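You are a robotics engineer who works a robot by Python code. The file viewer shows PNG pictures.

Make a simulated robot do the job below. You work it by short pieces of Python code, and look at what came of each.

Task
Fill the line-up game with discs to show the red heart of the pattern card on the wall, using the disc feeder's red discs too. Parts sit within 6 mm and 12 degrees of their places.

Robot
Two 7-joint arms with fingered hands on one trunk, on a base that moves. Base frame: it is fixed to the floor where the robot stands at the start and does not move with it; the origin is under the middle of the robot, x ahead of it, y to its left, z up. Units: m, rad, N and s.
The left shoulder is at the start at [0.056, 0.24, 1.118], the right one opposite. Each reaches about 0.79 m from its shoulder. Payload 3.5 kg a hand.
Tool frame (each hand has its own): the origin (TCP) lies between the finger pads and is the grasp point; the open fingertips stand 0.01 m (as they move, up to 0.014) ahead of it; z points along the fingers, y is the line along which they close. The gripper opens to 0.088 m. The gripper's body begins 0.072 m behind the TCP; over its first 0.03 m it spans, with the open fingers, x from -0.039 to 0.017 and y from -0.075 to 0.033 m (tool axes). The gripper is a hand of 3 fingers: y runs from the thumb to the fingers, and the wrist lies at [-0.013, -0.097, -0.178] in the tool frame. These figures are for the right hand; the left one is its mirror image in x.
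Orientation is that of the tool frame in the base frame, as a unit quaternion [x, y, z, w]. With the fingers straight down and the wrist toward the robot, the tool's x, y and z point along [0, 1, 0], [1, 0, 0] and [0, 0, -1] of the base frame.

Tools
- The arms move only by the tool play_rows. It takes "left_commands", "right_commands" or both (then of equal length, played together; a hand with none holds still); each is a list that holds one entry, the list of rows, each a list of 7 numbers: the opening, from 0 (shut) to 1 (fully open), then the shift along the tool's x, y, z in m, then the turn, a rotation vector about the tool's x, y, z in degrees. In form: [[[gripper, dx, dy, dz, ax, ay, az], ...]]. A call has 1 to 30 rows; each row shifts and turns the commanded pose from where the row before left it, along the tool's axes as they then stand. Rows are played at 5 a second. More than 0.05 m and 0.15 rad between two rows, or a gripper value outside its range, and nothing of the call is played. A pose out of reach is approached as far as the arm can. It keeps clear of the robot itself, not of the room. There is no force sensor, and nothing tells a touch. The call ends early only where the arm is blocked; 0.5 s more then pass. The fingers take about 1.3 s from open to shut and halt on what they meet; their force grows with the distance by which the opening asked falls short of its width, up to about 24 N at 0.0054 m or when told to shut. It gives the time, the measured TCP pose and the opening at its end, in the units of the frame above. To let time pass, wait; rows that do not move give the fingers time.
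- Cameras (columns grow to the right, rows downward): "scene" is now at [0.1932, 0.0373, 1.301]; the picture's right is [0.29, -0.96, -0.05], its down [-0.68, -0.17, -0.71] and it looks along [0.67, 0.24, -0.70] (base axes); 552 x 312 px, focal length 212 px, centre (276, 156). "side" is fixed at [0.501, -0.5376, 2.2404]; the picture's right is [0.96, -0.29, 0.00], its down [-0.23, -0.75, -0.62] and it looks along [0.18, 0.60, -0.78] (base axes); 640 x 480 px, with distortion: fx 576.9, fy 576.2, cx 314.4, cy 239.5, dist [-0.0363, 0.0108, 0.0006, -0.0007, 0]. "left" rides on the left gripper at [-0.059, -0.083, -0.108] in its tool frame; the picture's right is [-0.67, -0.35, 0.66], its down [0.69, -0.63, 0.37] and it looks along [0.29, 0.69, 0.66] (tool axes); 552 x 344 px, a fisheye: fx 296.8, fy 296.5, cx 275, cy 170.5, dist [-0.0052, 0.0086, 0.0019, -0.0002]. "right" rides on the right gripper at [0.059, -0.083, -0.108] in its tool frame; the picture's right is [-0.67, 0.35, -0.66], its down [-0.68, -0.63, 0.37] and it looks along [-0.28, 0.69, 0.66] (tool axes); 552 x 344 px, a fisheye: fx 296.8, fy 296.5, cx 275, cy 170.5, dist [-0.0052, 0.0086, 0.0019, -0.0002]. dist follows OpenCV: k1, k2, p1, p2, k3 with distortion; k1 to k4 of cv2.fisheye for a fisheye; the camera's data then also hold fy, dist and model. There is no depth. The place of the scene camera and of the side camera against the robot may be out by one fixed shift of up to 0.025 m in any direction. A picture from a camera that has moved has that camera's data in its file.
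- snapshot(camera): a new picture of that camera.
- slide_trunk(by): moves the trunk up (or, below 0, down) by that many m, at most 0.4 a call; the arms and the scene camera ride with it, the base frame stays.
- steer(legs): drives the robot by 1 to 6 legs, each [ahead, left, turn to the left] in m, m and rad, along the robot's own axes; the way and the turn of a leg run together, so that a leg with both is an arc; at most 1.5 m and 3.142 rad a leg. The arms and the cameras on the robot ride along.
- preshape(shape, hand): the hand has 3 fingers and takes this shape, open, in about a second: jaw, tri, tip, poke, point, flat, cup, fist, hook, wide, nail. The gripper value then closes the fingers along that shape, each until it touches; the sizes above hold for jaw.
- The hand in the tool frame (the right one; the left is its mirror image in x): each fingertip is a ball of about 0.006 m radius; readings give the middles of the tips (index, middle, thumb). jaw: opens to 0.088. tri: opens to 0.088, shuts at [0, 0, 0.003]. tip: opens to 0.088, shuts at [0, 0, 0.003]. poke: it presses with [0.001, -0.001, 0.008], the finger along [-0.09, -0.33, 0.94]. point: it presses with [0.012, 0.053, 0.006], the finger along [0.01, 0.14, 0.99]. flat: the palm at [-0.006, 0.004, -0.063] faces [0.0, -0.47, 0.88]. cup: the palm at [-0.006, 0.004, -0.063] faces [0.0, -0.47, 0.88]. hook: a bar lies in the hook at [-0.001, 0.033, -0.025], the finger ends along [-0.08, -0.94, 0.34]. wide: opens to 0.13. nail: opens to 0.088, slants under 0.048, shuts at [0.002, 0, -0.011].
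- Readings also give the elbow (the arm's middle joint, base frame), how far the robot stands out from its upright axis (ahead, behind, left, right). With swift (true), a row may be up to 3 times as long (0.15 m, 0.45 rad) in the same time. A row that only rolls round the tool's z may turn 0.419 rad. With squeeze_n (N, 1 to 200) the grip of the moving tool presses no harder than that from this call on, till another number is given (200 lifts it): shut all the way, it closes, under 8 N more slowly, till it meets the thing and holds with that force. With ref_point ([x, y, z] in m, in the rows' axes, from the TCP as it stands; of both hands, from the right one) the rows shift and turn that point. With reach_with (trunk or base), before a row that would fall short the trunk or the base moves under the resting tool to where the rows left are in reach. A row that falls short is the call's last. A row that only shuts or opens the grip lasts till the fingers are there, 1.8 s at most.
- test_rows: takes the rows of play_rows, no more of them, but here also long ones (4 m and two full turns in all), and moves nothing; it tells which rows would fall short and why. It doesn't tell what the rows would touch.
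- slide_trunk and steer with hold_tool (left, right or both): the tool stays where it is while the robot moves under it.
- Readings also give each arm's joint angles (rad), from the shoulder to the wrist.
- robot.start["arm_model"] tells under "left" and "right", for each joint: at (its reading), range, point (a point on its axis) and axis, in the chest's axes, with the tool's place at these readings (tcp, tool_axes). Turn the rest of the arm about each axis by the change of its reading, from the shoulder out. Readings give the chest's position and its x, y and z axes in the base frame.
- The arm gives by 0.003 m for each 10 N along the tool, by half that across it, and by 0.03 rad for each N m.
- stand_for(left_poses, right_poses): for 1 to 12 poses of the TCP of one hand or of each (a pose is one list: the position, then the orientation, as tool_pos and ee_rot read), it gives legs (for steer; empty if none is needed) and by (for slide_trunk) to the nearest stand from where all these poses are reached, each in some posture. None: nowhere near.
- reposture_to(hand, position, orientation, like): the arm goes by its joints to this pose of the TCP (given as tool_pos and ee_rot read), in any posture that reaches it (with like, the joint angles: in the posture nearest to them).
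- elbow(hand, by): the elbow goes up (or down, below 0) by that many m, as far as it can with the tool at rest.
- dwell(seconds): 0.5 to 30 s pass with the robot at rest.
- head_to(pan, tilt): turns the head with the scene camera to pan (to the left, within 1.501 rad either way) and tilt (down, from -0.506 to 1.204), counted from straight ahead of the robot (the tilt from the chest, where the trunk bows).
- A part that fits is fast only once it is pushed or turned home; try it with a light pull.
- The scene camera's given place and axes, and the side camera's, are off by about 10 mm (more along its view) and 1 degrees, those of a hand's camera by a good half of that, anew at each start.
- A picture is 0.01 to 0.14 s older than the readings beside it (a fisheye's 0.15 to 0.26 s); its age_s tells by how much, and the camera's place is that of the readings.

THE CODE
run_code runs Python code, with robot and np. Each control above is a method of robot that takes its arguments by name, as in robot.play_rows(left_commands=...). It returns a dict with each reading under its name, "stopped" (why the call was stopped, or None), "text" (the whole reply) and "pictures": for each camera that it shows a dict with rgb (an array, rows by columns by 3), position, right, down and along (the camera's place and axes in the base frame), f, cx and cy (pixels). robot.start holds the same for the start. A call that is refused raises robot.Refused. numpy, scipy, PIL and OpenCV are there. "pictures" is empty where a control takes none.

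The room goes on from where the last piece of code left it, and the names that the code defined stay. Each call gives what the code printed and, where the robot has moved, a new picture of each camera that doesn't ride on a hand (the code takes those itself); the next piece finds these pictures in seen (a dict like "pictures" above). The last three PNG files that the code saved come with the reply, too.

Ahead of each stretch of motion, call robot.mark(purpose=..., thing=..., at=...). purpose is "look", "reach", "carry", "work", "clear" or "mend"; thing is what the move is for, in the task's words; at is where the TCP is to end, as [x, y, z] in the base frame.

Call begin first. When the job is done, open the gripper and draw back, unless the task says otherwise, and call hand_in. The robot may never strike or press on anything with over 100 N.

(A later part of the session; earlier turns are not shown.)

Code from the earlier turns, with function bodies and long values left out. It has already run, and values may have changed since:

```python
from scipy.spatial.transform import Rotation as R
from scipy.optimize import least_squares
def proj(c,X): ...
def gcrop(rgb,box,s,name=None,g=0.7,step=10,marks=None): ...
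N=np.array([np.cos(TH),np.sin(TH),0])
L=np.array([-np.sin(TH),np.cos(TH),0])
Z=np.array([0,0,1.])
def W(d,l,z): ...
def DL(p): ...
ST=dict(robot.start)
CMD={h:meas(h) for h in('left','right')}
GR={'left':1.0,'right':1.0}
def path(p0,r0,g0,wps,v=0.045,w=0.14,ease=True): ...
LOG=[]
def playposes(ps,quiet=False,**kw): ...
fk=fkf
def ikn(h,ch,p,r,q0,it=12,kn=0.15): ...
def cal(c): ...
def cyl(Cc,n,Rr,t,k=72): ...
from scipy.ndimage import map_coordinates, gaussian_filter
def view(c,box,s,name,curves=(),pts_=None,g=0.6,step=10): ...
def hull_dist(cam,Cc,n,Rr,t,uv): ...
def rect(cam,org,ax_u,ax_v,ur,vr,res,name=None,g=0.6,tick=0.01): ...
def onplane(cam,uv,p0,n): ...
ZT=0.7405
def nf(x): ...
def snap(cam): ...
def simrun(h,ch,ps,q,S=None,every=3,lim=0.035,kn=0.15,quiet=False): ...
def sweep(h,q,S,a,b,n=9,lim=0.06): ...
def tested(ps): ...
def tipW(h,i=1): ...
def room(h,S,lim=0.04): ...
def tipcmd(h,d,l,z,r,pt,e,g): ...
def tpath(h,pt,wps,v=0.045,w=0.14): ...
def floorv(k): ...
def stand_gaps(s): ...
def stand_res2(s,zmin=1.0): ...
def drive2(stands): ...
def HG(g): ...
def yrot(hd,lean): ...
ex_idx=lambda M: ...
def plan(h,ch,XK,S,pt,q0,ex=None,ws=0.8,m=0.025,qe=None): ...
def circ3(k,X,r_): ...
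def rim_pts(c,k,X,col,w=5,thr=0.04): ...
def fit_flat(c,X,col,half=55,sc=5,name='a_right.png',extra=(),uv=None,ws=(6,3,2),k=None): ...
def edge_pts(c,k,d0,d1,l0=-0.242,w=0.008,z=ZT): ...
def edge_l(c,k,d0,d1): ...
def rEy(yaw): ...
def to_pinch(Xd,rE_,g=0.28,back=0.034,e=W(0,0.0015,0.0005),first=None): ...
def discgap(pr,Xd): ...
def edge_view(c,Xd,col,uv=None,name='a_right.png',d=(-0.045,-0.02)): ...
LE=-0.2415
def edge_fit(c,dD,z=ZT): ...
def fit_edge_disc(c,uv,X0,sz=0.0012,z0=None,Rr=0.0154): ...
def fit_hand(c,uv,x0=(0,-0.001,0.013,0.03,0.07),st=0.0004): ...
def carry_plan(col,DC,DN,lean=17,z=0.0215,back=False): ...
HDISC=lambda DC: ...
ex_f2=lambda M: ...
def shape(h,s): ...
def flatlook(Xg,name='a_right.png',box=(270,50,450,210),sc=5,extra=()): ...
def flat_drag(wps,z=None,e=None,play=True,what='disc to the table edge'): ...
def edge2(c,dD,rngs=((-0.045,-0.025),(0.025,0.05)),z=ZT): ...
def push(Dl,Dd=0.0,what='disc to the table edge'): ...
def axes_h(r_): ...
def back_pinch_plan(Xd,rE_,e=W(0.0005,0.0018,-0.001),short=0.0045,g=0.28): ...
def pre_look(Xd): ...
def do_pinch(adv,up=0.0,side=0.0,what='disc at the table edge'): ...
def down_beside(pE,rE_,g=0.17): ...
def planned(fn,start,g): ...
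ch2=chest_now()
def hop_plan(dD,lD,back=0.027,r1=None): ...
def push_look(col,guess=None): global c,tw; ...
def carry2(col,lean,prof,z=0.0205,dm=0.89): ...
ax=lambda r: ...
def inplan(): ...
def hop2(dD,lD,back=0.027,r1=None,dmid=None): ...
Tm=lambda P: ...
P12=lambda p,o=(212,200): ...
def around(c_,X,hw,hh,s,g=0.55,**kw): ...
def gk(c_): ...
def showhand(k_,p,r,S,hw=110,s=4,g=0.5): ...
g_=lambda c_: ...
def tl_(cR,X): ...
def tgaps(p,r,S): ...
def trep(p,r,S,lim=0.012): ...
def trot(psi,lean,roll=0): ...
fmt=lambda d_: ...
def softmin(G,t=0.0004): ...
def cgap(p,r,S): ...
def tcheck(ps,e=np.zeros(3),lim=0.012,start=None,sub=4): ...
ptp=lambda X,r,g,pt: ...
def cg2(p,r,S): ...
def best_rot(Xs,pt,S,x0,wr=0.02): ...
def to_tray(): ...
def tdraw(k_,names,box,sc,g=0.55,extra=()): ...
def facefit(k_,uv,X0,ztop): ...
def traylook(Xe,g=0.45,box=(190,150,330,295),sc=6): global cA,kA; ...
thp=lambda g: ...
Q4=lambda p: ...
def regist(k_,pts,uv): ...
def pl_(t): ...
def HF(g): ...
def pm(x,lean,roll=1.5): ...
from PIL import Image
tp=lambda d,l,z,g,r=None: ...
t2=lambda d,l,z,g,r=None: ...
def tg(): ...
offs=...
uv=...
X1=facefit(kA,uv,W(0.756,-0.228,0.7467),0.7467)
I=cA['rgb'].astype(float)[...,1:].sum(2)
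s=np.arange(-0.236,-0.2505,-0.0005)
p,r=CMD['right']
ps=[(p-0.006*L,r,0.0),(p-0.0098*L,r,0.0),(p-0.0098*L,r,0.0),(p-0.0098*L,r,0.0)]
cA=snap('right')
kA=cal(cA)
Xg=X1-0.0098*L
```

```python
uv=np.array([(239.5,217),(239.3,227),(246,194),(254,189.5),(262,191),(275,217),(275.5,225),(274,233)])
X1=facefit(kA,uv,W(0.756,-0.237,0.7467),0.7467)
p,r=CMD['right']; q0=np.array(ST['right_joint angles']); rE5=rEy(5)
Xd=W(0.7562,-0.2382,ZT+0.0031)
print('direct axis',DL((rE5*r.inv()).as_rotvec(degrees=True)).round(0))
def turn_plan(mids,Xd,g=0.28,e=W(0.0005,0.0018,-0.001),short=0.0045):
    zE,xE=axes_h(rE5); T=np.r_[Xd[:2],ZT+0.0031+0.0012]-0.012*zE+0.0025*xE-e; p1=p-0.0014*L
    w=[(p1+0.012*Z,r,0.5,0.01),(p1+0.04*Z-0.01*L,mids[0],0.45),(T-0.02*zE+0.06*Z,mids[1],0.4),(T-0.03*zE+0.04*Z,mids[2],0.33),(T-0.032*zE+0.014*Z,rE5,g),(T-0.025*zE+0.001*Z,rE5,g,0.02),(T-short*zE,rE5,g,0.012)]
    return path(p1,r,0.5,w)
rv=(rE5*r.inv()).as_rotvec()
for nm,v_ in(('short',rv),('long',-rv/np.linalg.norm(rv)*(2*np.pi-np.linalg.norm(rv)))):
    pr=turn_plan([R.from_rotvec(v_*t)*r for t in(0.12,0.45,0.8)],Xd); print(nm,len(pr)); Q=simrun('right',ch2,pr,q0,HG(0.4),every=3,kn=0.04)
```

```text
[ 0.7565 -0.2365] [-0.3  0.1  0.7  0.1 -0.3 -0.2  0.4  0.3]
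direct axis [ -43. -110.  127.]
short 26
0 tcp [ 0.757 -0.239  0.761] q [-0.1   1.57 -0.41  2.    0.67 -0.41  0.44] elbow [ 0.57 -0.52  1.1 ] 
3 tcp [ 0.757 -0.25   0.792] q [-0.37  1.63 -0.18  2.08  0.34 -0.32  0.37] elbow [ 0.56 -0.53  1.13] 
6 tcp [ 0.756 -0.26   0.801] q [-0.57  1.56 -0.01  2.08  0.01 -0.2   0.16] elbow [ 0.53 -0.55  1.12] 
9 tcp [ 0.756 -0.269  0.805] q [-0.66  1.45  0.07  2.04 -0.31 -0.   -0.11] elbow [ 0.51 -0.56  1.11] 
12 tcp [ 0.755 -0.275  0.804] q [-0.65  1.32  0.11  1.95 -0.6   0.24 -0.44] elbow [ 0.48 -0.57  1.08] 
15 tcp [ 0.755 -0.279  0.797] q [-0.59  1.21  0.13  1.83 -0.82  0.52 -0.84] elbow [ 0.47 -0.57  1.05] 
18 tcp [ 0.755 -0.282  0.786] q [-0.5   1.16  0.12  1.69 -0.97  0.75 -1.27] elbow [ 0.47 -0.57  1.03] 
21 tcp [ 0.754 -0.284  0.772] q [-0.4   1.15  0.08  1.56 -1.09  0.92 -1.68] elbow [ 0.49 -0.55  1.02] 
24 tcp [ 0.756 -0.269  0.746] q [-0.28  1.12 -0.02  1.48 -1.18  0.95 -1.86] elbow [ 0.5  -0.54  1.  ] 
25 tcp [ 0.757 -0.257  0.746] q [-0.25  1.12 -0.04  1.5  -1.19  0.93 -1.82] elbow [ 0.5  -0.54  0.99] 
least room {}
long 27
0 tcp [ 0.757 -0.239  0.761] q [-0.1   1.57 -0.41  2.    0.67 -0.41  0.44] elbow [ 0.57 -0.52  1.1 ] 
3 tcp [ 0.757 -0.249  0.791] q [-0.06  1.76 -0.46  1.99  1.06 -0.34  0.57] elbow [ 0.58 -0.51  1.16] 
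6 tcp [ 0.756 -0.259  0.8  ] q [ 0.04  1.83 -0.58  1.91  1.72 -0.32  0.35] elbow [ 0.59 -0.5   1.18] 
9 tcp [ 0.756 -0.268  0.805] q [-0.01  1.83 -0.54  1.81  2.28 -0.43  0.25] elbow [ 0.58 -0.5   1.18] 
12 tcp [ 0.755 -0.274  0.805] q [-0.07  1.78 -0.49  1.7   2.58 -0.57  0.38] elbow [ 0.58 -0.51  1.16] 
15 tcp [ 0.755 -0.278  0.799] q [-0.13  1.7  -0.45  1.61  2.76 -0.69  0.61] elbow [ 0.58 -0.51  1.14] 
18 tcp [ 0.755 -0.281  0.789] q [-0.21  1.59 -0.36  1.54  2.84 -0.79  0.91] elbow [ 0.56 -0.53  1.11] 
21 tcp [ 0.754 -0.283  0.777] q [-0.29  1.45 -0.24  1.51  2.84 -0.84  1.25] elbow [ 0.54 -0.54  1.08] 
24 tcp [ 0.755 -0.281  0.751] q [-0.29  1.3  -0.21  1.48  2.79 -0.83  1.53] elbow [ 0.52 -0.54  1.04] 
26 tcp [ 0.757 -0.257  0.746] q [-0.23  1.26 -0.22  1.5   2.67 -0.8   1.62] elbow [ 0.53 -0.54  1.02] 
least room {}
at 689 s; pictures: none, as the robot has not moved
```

```python
print([ (j['range']) for j in robot.start['arm_model']['right']['joints']] if 'joints' in robot.start['arm_model']['right'] else robot.start['arm_model']['right'].keys())
import re
js=[(re.search(r'right[^\n]*',t)) for t in LOG[-3:]]; print(LOG[-1][:1500])
DC=np.array([-0.002,-0.0015,0.0122]); DN=nf([0,0,0,0.04,0.08])
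for nm,v_ in(('short',rv),('long',-rv/np.linalg.norm(rv)*(2*np.pi-np.linalg.norm(rv)))):
    pr=turn_plan([R.from_rotvec(v_*t)*r for t in(0.12,0.45,0.8)],Xd); Q=simrun('right',ch2,pr,q0,HG(0.4),quiet=True,kn=0.04)
    sv=CMD['right'],GR['right']; CMD['right']=(pr[-1][0]+0.0045*L,pr[-1][1]); GR['right']=0
    try:
        pc=carry_plan(1,DC,DN,lean=14); print(nm,len(pc)); simrun('right',ch2,pc,Q[-1],HDISC(DC),every=4,kn=0.04)
    finally: CMD['right'],GR['right']=sv
```

```text
dict_keys(['at', 'range', 'point', 'axis', 'slides', 'tcp', 'tool_axes'])
clock: 689.0
left_tool_pos: [0.1233, 0.4525, 0.9755]
left_ee_rot: [-0.221, 0.93, -0.251, 0.153]
left_opening: 0.0
left_shape: flat
left_fingertips: [[-0.0096, 0.0804, -0.0204], [0.0088, 0.0891, -0.0172], [-0.0345, 0.0479, -0.0401]]
left_joint angles: [0.494, 1.963, -0.382, 2.082, 2.192, -1.384, 2.04]
left_elbow: [-0.1656, 0.2896, 1.2327]
right_tool_pos: [0.7917, -0.0291, 0.75]
right_ee_rot: [0.0, 0.984, -0.006, 0.18]
right_opening: 0.0271
right_shape: tip
right_fingertips: [[0.0007, 0.0198, 0.0018], [-0.0067, -0.0036, -0.0434], [0.0004, -0.0208, 0.0032]]
right_joint angles: [-0.087, 1.545, -0.429, 1.979, 0.663, -0.396, 0.424]
right_elbow: [0.6863, -0.3498, 1.095]
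right joints allow a turn about the tool's z of: [2.793, -0.175]
trunk travel left (down, up): [-0.202, 0.253]
robot x, y, heading: [0.1994, -0.1, 0.957]
stands out: [0.471, 0.252, 0.594, 0.603]
chest position: [0.2133, -0.0777, 1.1244]
chest axes: [[0.5674, 0.8058, -0.1696], [-0.8176, 0.5757, -0.0003], [0.0974, 0.1388, 0.9855]]
head pan, tilt: [-0.621, 0.55]
least room {}
short 20
0 tcp [ 0.757 -0.255  0.752] q [-0.26  1.13 -0.03  1.52 -1.19  0.92 -1.8 ] elbow [ 0.5  -0.54  1.  ] 
4 tcp [ 0.765 -0.224  0.83 ] q [-0.33  1.49  0.02  1.81 -1.4   0.74 -1.57] elbow [ 0.55 -0.54  1.1 ] 
8 tcp [ 0.771 -0.191  0.91 ] q [-0.59  1.81  0.41  1.99 -1.78  0.8  -1.38] elbow [ 0.57 -0.51  1.19] 
12 tcp [ 0.799 -0.114  0.978] q [-0.55  2.25  0.49  1.96 -1.98  0.88 -1.34] elbow [ 0.6  -0.41  1.28] 
15 tcp [ 0.848 -0.025  0.975] q [-0.88  2.55  0.75  1.62 -2.02  0.87 -1.42] elbow [ 0.62 -0.32  1.27] e 0.0249
16 tcp [ 0.857 -0.012  0.971] q [-0.99  2.55  0.88  1.57 -2.14  0.95 -1.49] elbow [ 0.63 -0.31  1.26] e 0.0363
17 tcp [ 0.857 -0.012  0.959] q [-1.06  2.55  0.96  1.56 -2.21  0.98 -1.48] elbow [ 0.64 -0.31  1.25] e 0.0301
18 tcp [ 0.857 -0.012  0.959] q [-1.09  2.55  1.    1.56 -2.23  1.   -1.5 ] elbow [ 0.64 -0.31  1.24] e 0.0241
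19 tcp [ 0.857 -0.012  0.959] q [-1.11  2.55  1.03  1.56 -2.24  1.01 -1.51] elbow [ 0.64 -0.31  1.24] e 0.0208
least room {'grid': (4, 0, 19)}
least room {}
long 20
0 tcp [ 0.757 -0.255  0.752] q [-0.24  1.26 -0.19  1.52  2.64 -0.8   1.66] elbow [ 0.52 -0.54  1.03] 
4 tcp [ 0.765 -0.224  0.83 ] q [-0.32  1.63 -0.11  1.81  2.3  -0.58  1.79] elbow [ 0.56 -0.53  1.13] 
8 tcp [ 0.771 -0.191  0.91 ] q [-0.71  1.84  0.51  1.98  1.78 -0.77  2.17] elbow [ 0.57 -0.5   1.2 ] 
12 tcp [ 0.799 -0.114  0.978] q [-0.61  2.22  0.57  1.95  1.62 -0.93  2.26] elbow [ 0.6  -0.42  1.27] 
15 tcp [ 0.848 -0.025  0.975] q [-0.9   2.55  0.79  1.62  1.57 -0.89  2.18] elbow [ 0.62 -0.31  1.27] e 0.0180
16 tcp [ 0.857 -0.012  0.971] q [-1.01  2.55  0.92  1.56  1.49 -0.97  2.15] elbow [ 0.63 -0.31  1.25] e 0.0302
17 tcp [ 0.857 -0.012  0.959] q [-1.09  2.55  0.99  1.56  1.44 -0.99  2.17] elbow [ 0.64 -0.31  1.24] e 0.0252
18 tcp [ 0.857 -0.012  0.959] q [-1.12  2.55  1.03  1.56  1.44 -1.02  2.17] elbow [ 0.64 -0.31  1.24] e 0.0198
19 tcp [ 0.857 -0.012  0.959] q [-1.13  2.55  1.06  1.55  1.43 -1.03  2.17] elbow [ 0.64 -0.31  1.24] e 0.0169
least room {'grid': (3, 0, 19)}
at 689 s; pictures: none, as the robot has not moved
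```

```python
print(robot.start['arm_model']['right']['range'])
last=None
for t in LOG[-170:]:
    m=re.search(r'right_tool_pos: (\[.*?\])',t); j=re.search(r'right_joint angles: (\[.*?\])',t); c_=re.search(r'clock: ([\d.]+)',t); ch_=re.search(r'chest position: (\[.*?\])',t)
    if m and j:
        P_=DL(eval(m.group(1)))
        if (abs(P_[0]-0.857)<0.012 and 0.94<P_[2]<0.97) or (abs(P_[1]+0.252)<0.008 and P_[2]<0.75):
            if last is None or float(c_.group(1))-last>4: print(c_.group(1),P_.round(3),j.group(1),ch_.group(1))
            last=float(c_.group(1))
```

```text
[[-1.15192, 2.96706], [-0.40143, 2.56563], [-2.56563, 2.56563], [0.03491, 2.51327], [-2.86234, 2.86234], [-2.86234, 2.86234], [-3.00197, 3.00197]]
316.1 [ 0.854 -0.117  0.94 ] [1.122, 0.958, -1.096, 1.101, 1.569, -0.777, 0.702] [0.1313, 0.2222, 1.2151]
334.3 [ 0.853 -0.086  0.955] [1.178, 0.96, -1.176, 1.189, 1.454, -0.768, 0.911] [0.1303, 0.2207, 1.2176]
373.1 [ 0.855 -0.012  0.956] [1.278, 0.867, -1.286, 1.244, 1.311, -0.805, 1.194] [0.1302, 0.2226, 1.2152]
393.8 [ 0.853 -0.157  0.957] [0.93, 0.876, -0.585, 1.068, 1.436, -1.038, 0.586] [0.1321, 0.2231, 1.2142]
414.2 [ 0.852 -0.047  0.959] [0.998, 0.782, -0.74, 1.236, 1.222, -1.07, 0.977] [0.1313, 0.2215, 1.2157]
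442.1 [ 0.856 -0.125  0.954] [0.948, 0.852, -0.642, 1.124, 1.372, -1.03, 0.707] [0.1317, 0.2211, 1.2143]
466.5 [ 0.858 -0.048  0.956] [1.004, 0.77, -0.733, 1.203, 1.229, -1.058, 0.946] [0.1306, 0.2223, 1.2143]
512.8 [ 0.731 -0.255  0.742] [-0.337, 1.059, 0.038, 1.583, 2.347, -0.92, 1.852] [0.2128, -0.0784, 1.1256]
542.3 [ 0.924 -0.254  0.744] [0.244, 1.094, -0.246, 0.953, 2.456, -0.895, 1.943] [0.2153, -0.077, 1.123]
549.5 [ 0.855 -0.16   0.954] [-0.476, 2.217, 0.22, 1.927, 1.061, -0.651, 2.262] [0.2151, -0.0764, 1.123]
572.3 [ 0.936 -0.254  0.745] [0.309, 1.077, -0.265, 0.869, 2.45, -0.922, 1.941] [0.213, -0.0775, 1.1242]
579.6 [ 0.855 -0.048  0.955] [0.934, 1.265, -0.623, 1.847, 1.236, -1.686, 2.058] [0.2139, -0.0762, 1.1243]
614.5 [ 0.938 -0.255  0.746] [0.335, 1.068, -0.258, 0.824, 2.463, -0.977, 1.93] [0.214, -0.0775, 1.1237]
620.9 [ 0.856 -0.084  0.954] [0.831, 1.37, -0.548, 1.887, 1.288, -1.616, 2.009] [0.2136, -0.0756, 1.1255]
at 689 s; pictures: none, as the robot has not moved
```

```python
def fkw(q): t,Rm,_,_=fk('right',q); return ch2[0]+ch2[1].apply(t),ch2[1]*R.from_matrix(Rm)
zE,xE=axes_h(rE5); qE,e_,_=ikn('right',ch2,Xd-0.03*zE,rE5,[-0.337,1.059,0.038,1.583,2.347,-0.92,1.852],kn=0); print(qE.round(2),e_)
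mids=[fkw(q0+(qE-q0)*t)[1] for t in(0.12,0.45,0.8)]
for t in np.linspace(0,1,6): a,b=fkw(q0+(qE-q0)*t); print(DL(a).round(3),[DL(b.apply(x)).round(2).tolist() for x in np.eye(3)])
pr=turn_plan(mids,Xd); print(len(pr)); Q=simrun('right',ch2,pr,q0,HG(0.4),every=3,kn=0.04)
print(discgap(pr,Xd))
pre=[(p-0.0014*L,r,0.0)]
print(tested({'right':pre+pr}))
```

```text
[-0.28  1.06  0.03  1.48  2.4  -1.    1.84] 5.21564761532053e-16
[ 0.758 -0.239  0.754] [[-0.9, 0.25, -0.36], [0.27, 0.96, -0.01], [0.34, -0.1, -0.93]]
[ 0.755 -0.253  0.734] [[-0.7, 0.72, 0.02], [0.72, 0.7, -0.03], [-0.03, -0.0, -1.0]]
[ 0.746 -0.258  0.721] [[-0.18, 0.92, 0.35], [0.93, 0.28, -0.24], [-0.32, 0.28, -0.91]]
[ 0.74  -0.258  0.719] [[0.42, 0.77, 0.49], [0.82, -0.09, -0.56], [-0.39, 0.63, -0.67]]
[ 0.742 -0.258  0.728] [[0.86, 0.36, 0.36], [0.45, -0.22, -0.86], [-0.23, 0.91, -0.35]]
[ 0.754 -0.268  0.744] [[1.0, -0.09, 0.0], [-0.01, -0.06, -1.0], [0.09, 0.99, -0.06]]
28
0 tcp [ 0.757 -0.239  0.761] q [-0.1   1.57 -0.41  2.    0.67 -0.41  0.44] elbow [ 0.57 -0.52  1.1 ] 
3 tcp [ 0.757 -0.249  0.791] q [-0.21  1.7  -0.28  2.02  0.87 -0.41  0.72] elbow [ 0.57 -0.52  1.14] 
6 tcp [ 0.756 -0.258  0.8  ] q [-0.25  1.79 -0.28  1.98  1.13 -0.35  0.9 ] elbow [ 0.58 -0.51  1.17] 
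9 tcp [ 0.756 -0.267  0.805] q [-0.23  1.86 -0.35  1.92  1.55 -0.28  0.9 ] elbow [ 0.58 -0.5   1.19] 
12 tcp [ 0.755 -0.273  0.806] q [-0.27  1.86 -0.34  1.85  2.08 -0.32  0.77] elbow [ 0.58 -0.5   1.19] 
15 tcp [ 0.755 -0.278  0.801] q [-0.32  1.77 -0.27  1.76  2.41 -0.46  0.83] elbow [ 0.57 -0.52  1.16] 
18 tcp [ 0.755 -0.281  0.792] q [-0.34  1.65 -0.24  1.68  2.57 -0.59  1.04] elbow [ 0.56 -0.53  1.13] 
21 tcp [ 0.754 -0.283  0.781] q [-0.34  1.51 -0.2   1.6   2.69 -0.71  1.28] elbow [ 0.55 -0.54  1.1 ] 
24 tcp [ 0.754 -0.284  0.764] q [-0.33  1.34 -0.16  1.51  2.77 -0.83  1.52] elbow [ 0.52 -0.55  1.05] 
27 tcp [ 0.757 -0.257  0.746] q [-0.23  1.24 -0.19  1.5   2.63 -0.81  1.65] elbow [ 0.52 -0.54  1.02] 
least room {}
[(9, 10), (17, 21), (27, 33), (34, 40), (37, 44), (40, 46), (42, 48), (43, 49), (44, 51), (45, 52), (46, 53), (46, 53), (45, 53), (44, 53), (42, 51), (40, 50), (38, 48), (36, 47), (34, 45), (31, 43), (29, 41), (27, 39), (25, 37), (23, 35), (22, 33), (19, 28), (11, 17), (6, 5)]
True
at 689 s; pictures: scene, side
```

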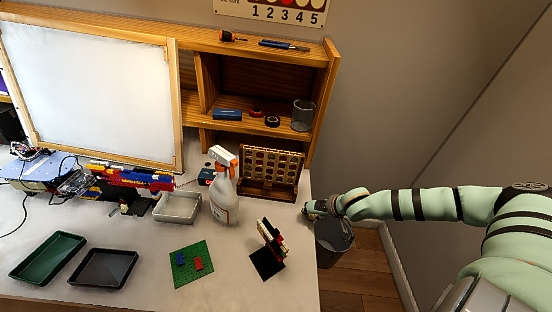

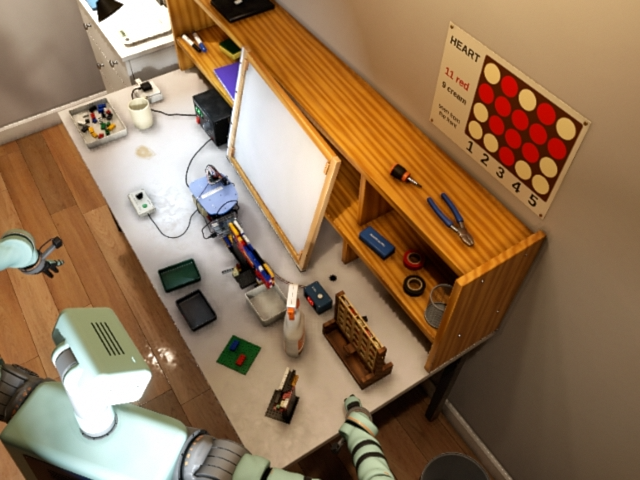

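```python
p1=p-0.0015*L
robot.mark(purpose='clear',thing='cream disc at the table edge',at=[float(x) for x in p1+0.012*Z])
playposes({'right':[(p1,r,0.0)]*3+[(p1,r,0.46),(p1+0.003*Z,r,0.46),(p1+0.012*Z,r,0.46)]},squeeze_n=1.5); tg()
cA=snap('right'); kA=cal(cA)
edge2(cA,0.756,rngs=((-0.045,-0.03),(-0.03,-0.018),(0.02,0.035),(0.06,0.09)))
Image.fromarray(np.hstack([gcrop(cA['rgb'],(190,160,290,270),8,None,g=0.55),view(kA,(190,160,290,270),8,None,curves=list(cyl(Xd,Z,0.0156,0.0062))+[np.array([W(a,-0.2425,ZT) for a in np.linspace(0.72,0.79,12)])],g=0.55)])).save('a.png')
```

```text
right n 6 t 691.5 dlz [ 0.7559 -0.2382  0.7601] err mm [-0.7  1.3 -3.4] deg [-0.21  0.38  0.15] open 0.0421 j [-0.12  1.59 -0.4   2.    0.67 -0.39  0.45]
gap 53.9 [[0.8, 26.7, 2.8], [0.1, -27.2, 2.5]] index [ 0.7633 -0.2126  0.7568] thumb [ 0.7493 -0.2647  0.7581]
edge steps [[np.float64(-241.1)], [np.float64(-241.2)], [np.float64(-241.3), np.float64(-245.2)], [np.float64(-238.9), np.float64(-241.2)]]
at 691 s; pictures: scene, side, a.png
```

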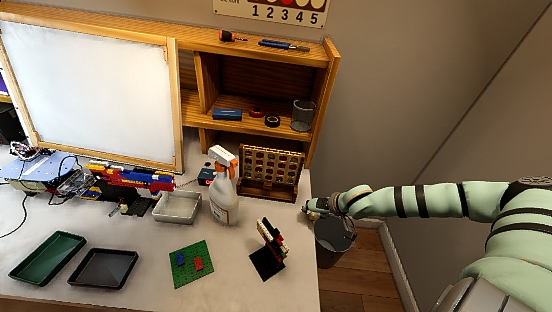

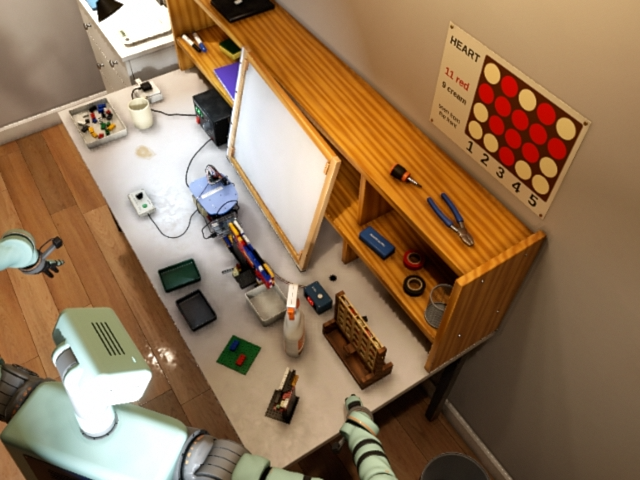

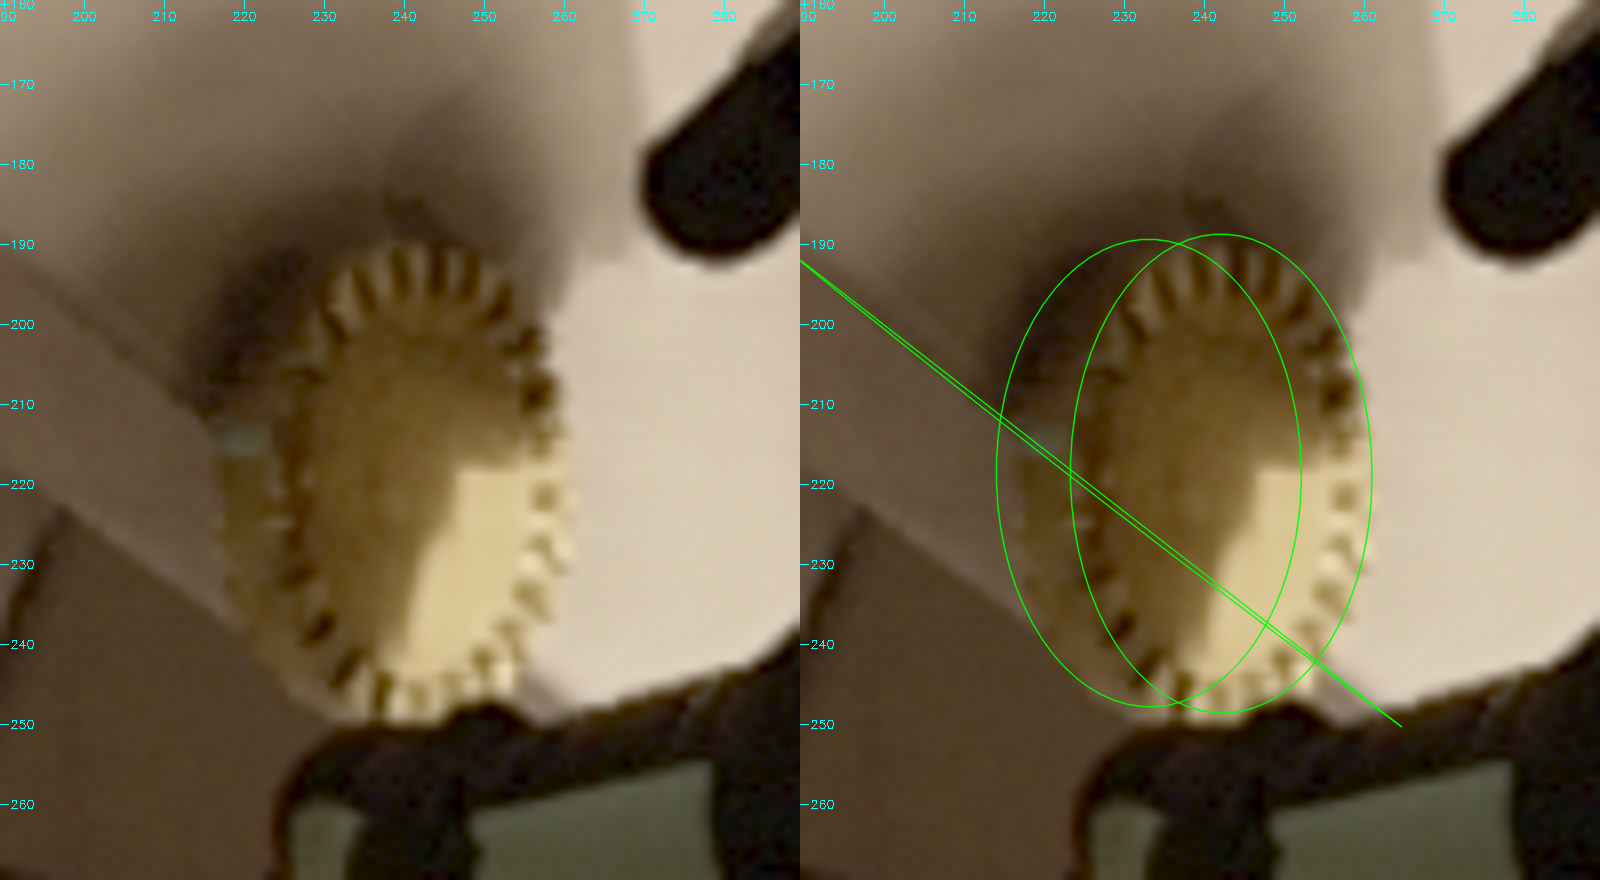

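```python
Xd=W(0.7565,-0.2387,ZT+0.0031); p0,r0=CMD['right']; e=W(0.0005,0.0018,-0.001); g=0.28; short=0.0055
T=np.r_[Xd[:2],ZT+0.0031+0.0012]-0.012*zE+0.0025*xE-e
w=[(p0+0.02*Z-0.008*L,mids[0],0.45),(T-0.02*zE+0.045*Z,mids[1],0.4),(T-0.03*zE+0.032*Z,mids[2],0.33),(T-0.032*zE+0.012*Z,rE5,g),(T-0.025*zE+0.001*Z,rE5,g,0.02),(T-short*zE,rE5,g,0.012)]
pr=path(p0,r0,GR['right'],w); print(len(pr),discgap(pr,Xd)); _=simrun('right',ch2,pr,np.array(ST['right_joint angles']),HG(0.4),quiet=True,kn=0.04)
if tested({'right':pr}):
    robot.mark(purpose='reach',thing='cream disc at the table edge',at=[float(x) for x in pr[-1][0]])
    # first the turn, ending clear of the table; then the short way in
    playposes({'right':pr[:-1]+pr[-2:-1]*2},squeeze_n=10); c=pre_look(Xd)
```

```text
26 [(17, 22), (24, 30), (27, 33), (29, 35), (29, 36), (30, 36), (31, 36), (31, 37), (32, 38), (32, 39), (32, 40), (32, 41), (31, 41), (31, 41), (30, 41), (29, 40), (28, 40), (27, 39), (26, 38), (25, 37), (24, 36), (23, 35), (22, 33), (20, 30), (12, 18), (6, 6)]
least room {}
right n 27 t 696.9 dlz [ 0.7554 -0.2717  0.7452] err mm [-0.5 -1.4 -0.9] deg [ 0.02 -0.03 -0.02] open 0.0266 j [-0.29  1.12  0.    1.47  2.48 -0.97  1.78]
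tips [[0.0009, 0.0195, 0.0039], [-0.0001, -0.0189, 0.0014]] expected in tool [-1.8 -0.4 33. ]
at 697 s; pictures: scene, side, a_right.png
```

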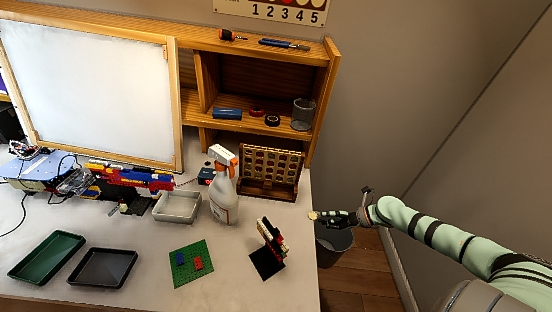

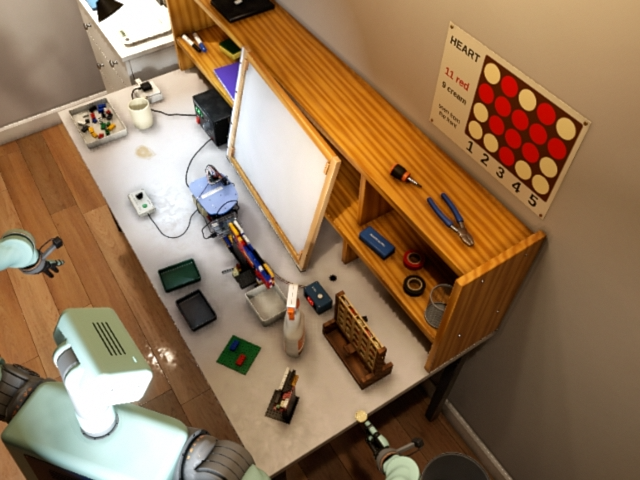

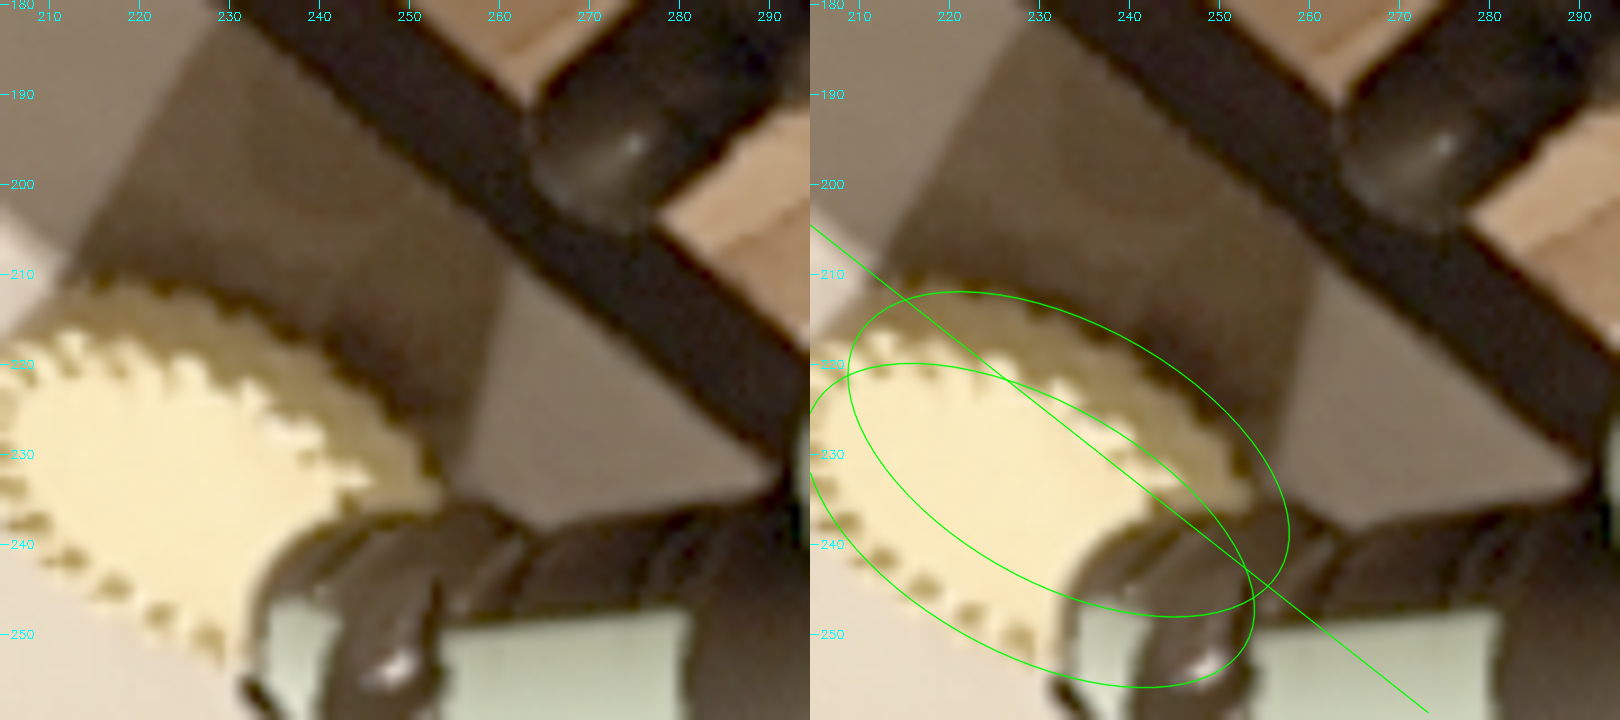

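```python
gcrop(c['rgb'],(185,195,275,270),11,'a.png',g=1.3,step=5)
edge2(c,0.7565,rngs=((-0.045,-0.025),(0.025,0.05)))
```

```text
edge steps [[np.float64(-238.7), np.float64(-240.0), np.float64(-241.3), np.float64(-242.7), np.float64(-243.9), np.float64(-245.1)], [np.float64(-241.5), np.float64(-243.2)]]
at 697 s; pictures: a.png
```

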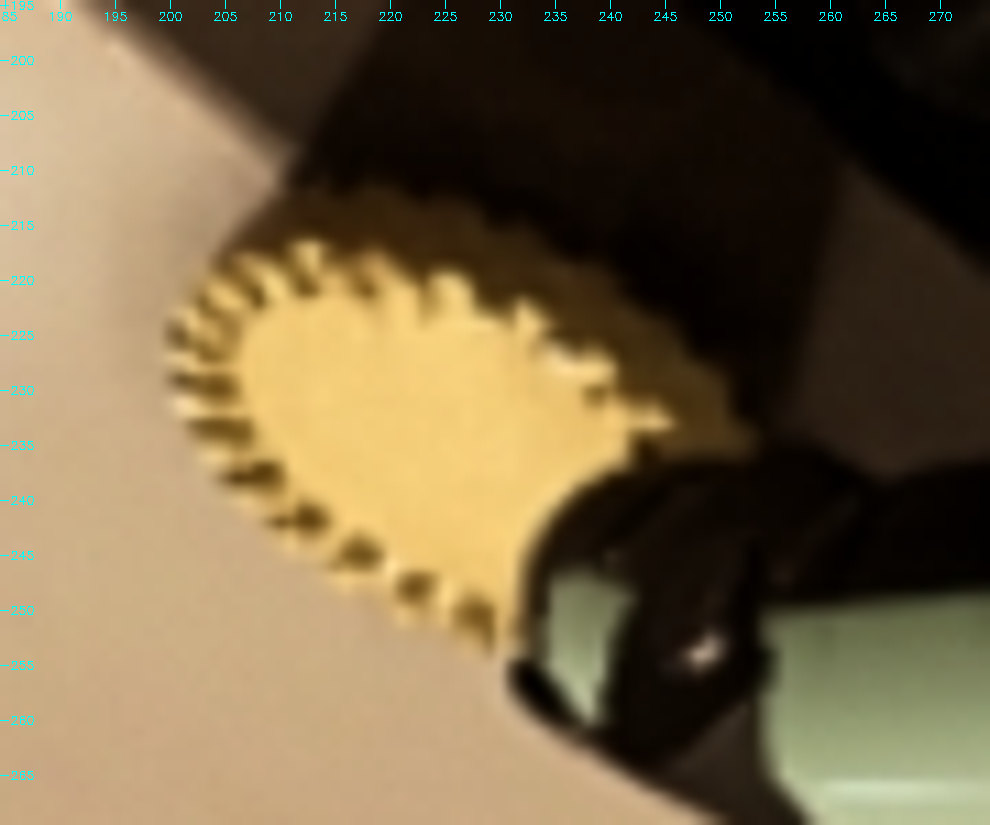

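```python
uv=np.array([(199.6,225),(199.8,230),(202.5,236.5),(209,243.8),(215,248.2),(222,251.6),(229,254.2),(204,217.7),(208,213.2),(219,211),(226,212.3),(232,214.8),(239,218.6),(245,223),(250,228),(253.3,234)])
k=cal(c)
for s_ in(1,0.0008):
    so=least_squares(lambda x:np.r_[hull_dist(k,x,Z,0.0155,0.0062,uv)/0.6,(x[2]-Xd[2])/s_],Xd,x_scale=0.001); X=so.x; print(DL(X).round(4),'tool',(c['tr'].inv().apply(X-c['tp'])*1000).round(1),(so.fun*0.6).round(1))
ue=np.array([(192,194.5),(200,200.7),(209.5,208.5)]); print('edge',[DL(a).round(4) for a in onplane(k,ue,W(0,0,X[2]-0.0031),Z)])
Image.fromarray(view(k,(185,195,275,270),10,None,curves=list(cyl(X,Z,0.0156,0.0062)),g=0.8)).save('a.png')
```

```text
[ 0.7594 -0.2406  0.7463] tool [ 1.3 -2.9 31.2] [ 0.2 -0.1  0.1  0.1  0.1 -0.3 -0.2  0.1 -0.1 -0.1  0.  -0.2 -0.2 -0.   0.2  0.2  0. ]
[ 0.759  -0.2388  0.745 ] tool [ 0.8 -1.8 33. ] [ 0.3  0.1  0.4  0.4  0.4  0.1  0.2  0.2 -0.1  0.   0.1 -0.1 -0.   0.2  0.5  0.6  1.1]
edge [array([ 0.7884, -0.2436,  0.7419]), array([ 0.7829, -0.2439,  0.7419]), array([ 0.7761, -0.2439,  0.7419])]
at 697 s; pictures: a.png
```

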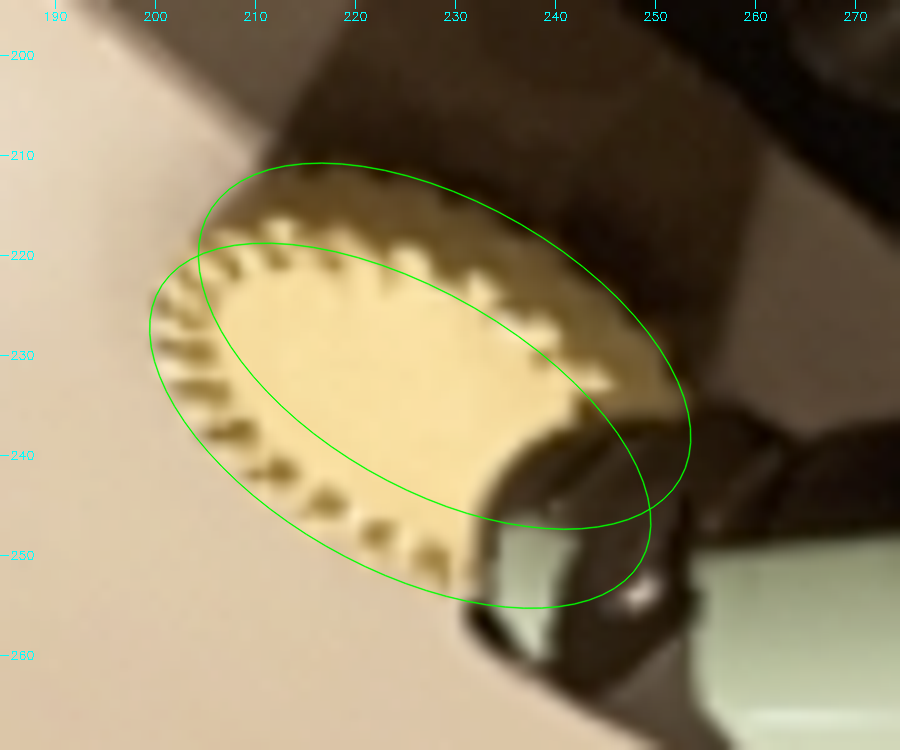

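```python
p0,r0=CMD['right']; p1=p0+0.0155*zE+0.0012*Z+0.0023*xE
robot.mark(purpose='reach',thing='cream disc at the table edge',at=[float(x) for x in p1+0.004*zE])
playposes({'right':[(p0+0.7*(p1-p0),r0,0.28)]+[(p1,r0,0.28)]*3}); Xd2=X.copy(); c=pre_look(Xd2)
```

```text
right n 4 t 698.1 dlz [ 0.7601 -0.2548  0.7453] err mm [ 0.5  0.2 -2. ] deg [-0.15 -0.27 -0.09] open 0.0264 j [-0.25  1.13 -0.03  1.49  2.45 -0.94  1.81]
tips [[0.0009, 0.0195, 0.0039], [-0.0001, -0.0189, 0.0014]] expected in tool [-2.4 -0.7 15.9]
at 698 s; pictures: scene, side, a_right.png
```

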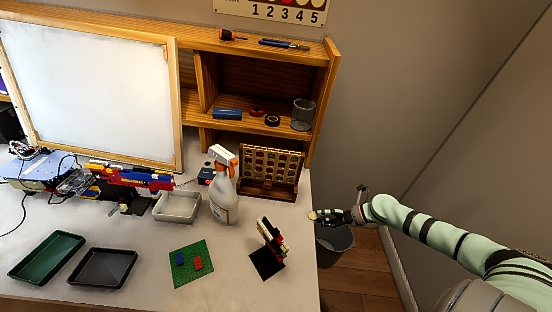

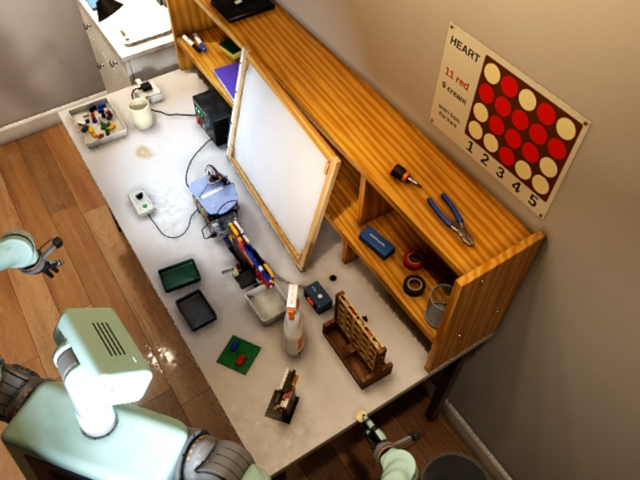

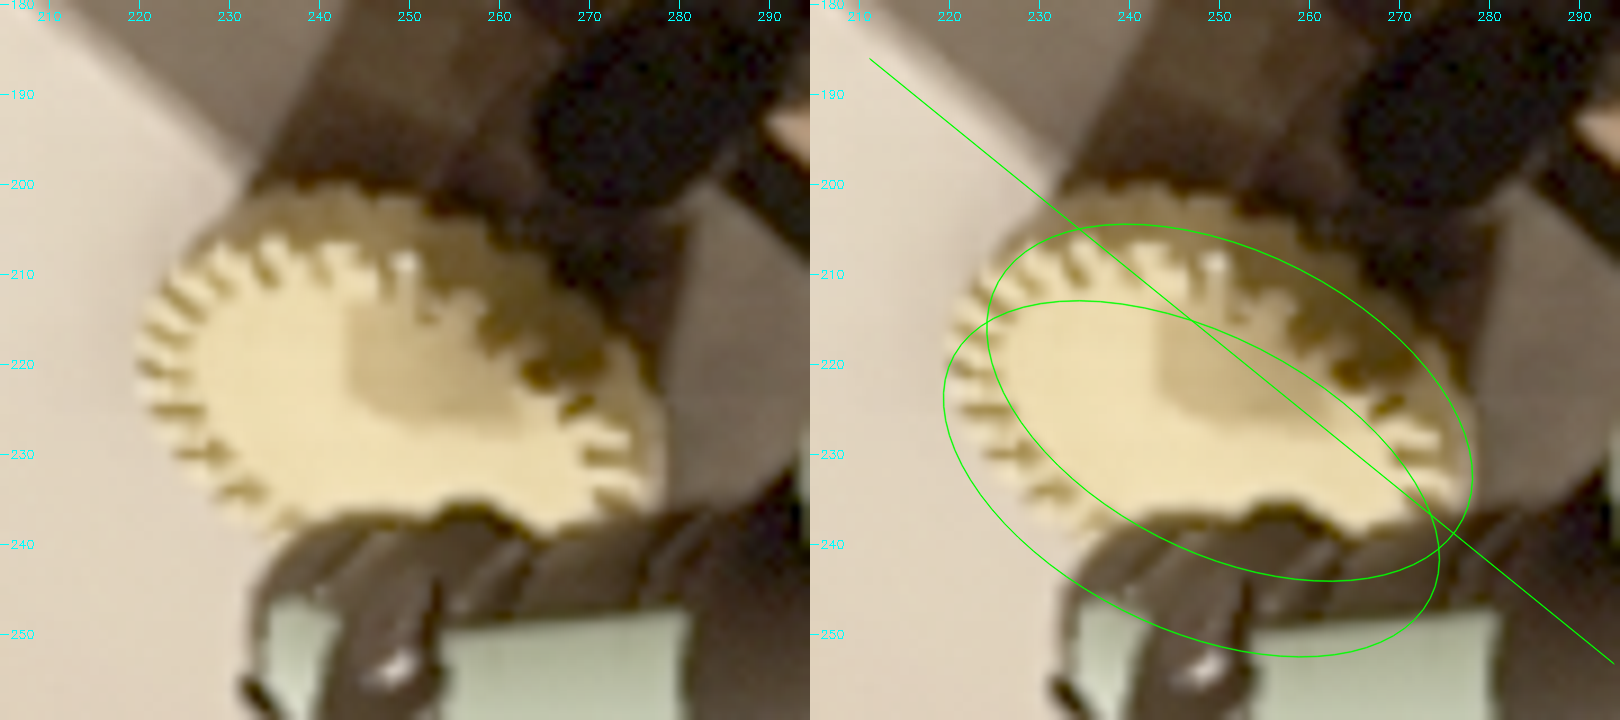

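```python
uv=np.array([(219.3,218),(220.5,224),(223.5,230),(228.5,235.3),(234,239.3),(221.5,212),(226,205.8),(233,201),(242,199.6),(249,200.7),(256,203),(263,207),(269,212),(274.5,218.5),(277.5,225),(278.6,232)])
k=cal(c); print('cmd z',DL(CMD['right'][0]).round(4))
for s_ in(1,0.0008):
    so=least_squares(lambda x:np.r_[hull_dist(k,x,Z,0.0156,0.0062,uv)/0.6,(x[2]-Xd[2])/s_],Xd,x_scale=0.001); X=so.x; print(DL(X).round(4),'tool',(c['tr'].inv().apply(X-c['tp'])*1000).round(1),(so.fun*0.6).round(1))
    ue=np.array([(212,182.5),(221,190),(231,198.5)]); print('edge',[DL(a).round(4) for a in onplane(k,ue,W(0,0,X[2]-0.0031),Z)],'index',DL(tipW('right',0)).round(4))
Image.fromarray(view(k,(205,180,295,260),10,None,curves=list(cyl(X,Z,0.0156,0.0062)),g=0.6)).save('a.png')
```

```text
cmd z [ 0.7595 -0.255   0.7473]
[ 0.7604 -0.2395  0.7432] tool [-1.   1.1 15.3] [ 0.3 -0.2 -0.  -0.3 -0.6  0.5 -0.  -0.3  0.2  0.1  0.2 -0.1 -0.4 -0.5 -0.4  1.1 -0. ]
edge [array([ 0.79  , -0.2437,  0.7401]), array([ 0.784 , -0.2438,  0.7401]), array([ 0.7771, -0.2437,  0.7401])] index [ 0.7612 -0.2522  0.7256]
[ 0.7604 -0.2397  0.7434] tool [-0.9  1.  15.1] [ 0.2 -0.2 -0.1 -0.3 -0.6  0.5 -0.1 -0.3  0.2  0.1  0.2 -0.1 -0.5 -0.5 -0.4  1.  -0.2]
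edge [array([ 0.79  , -0.2439,  0.7403]), array([ 0.784 , -0.244 ,  0.7403]), array([ 0.7772, -0.2439,  0.7403])] index [ 0.7612 -0.2522  0.7256]
at 698 s; pictures: a.png
```

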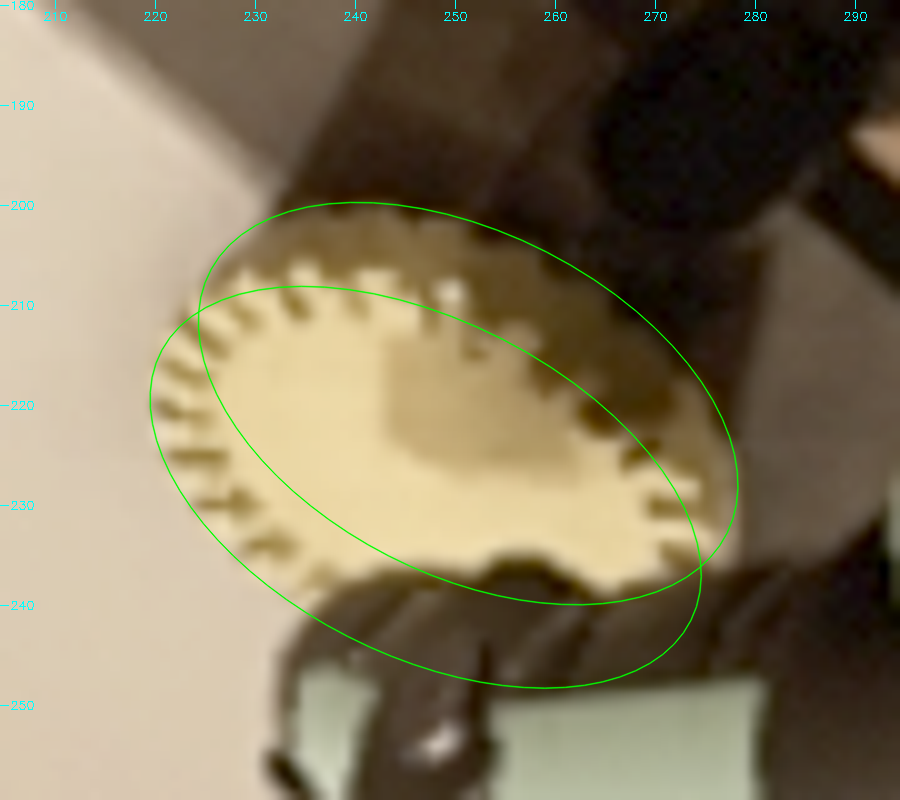

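```python
c=do_pinch(0.0027,up=-0.0003,side=0.0005,what='cream disc at the table edge')
gcrop(c['rgb'],(210,180,300,260),11,'a_right.png',g=0.7,step=5)
```

```text
right n 3 t 700.2 dlz [ 0.7603 -0.2533  0.7448] err mm [ 0.  -0.9 -2.2] deg [-0.15 -0.11 -0.09] open 0.0023 j [-0.24  1.13 -0.04  1.49  2.44 -0.93  1.82]
[[0.0015, 0.0059, 0.0042], [-0.0004, -0.0098, 0.0017]] -0.009327779886148004
at 700 s; pictures: scene, side, a_right.png
```

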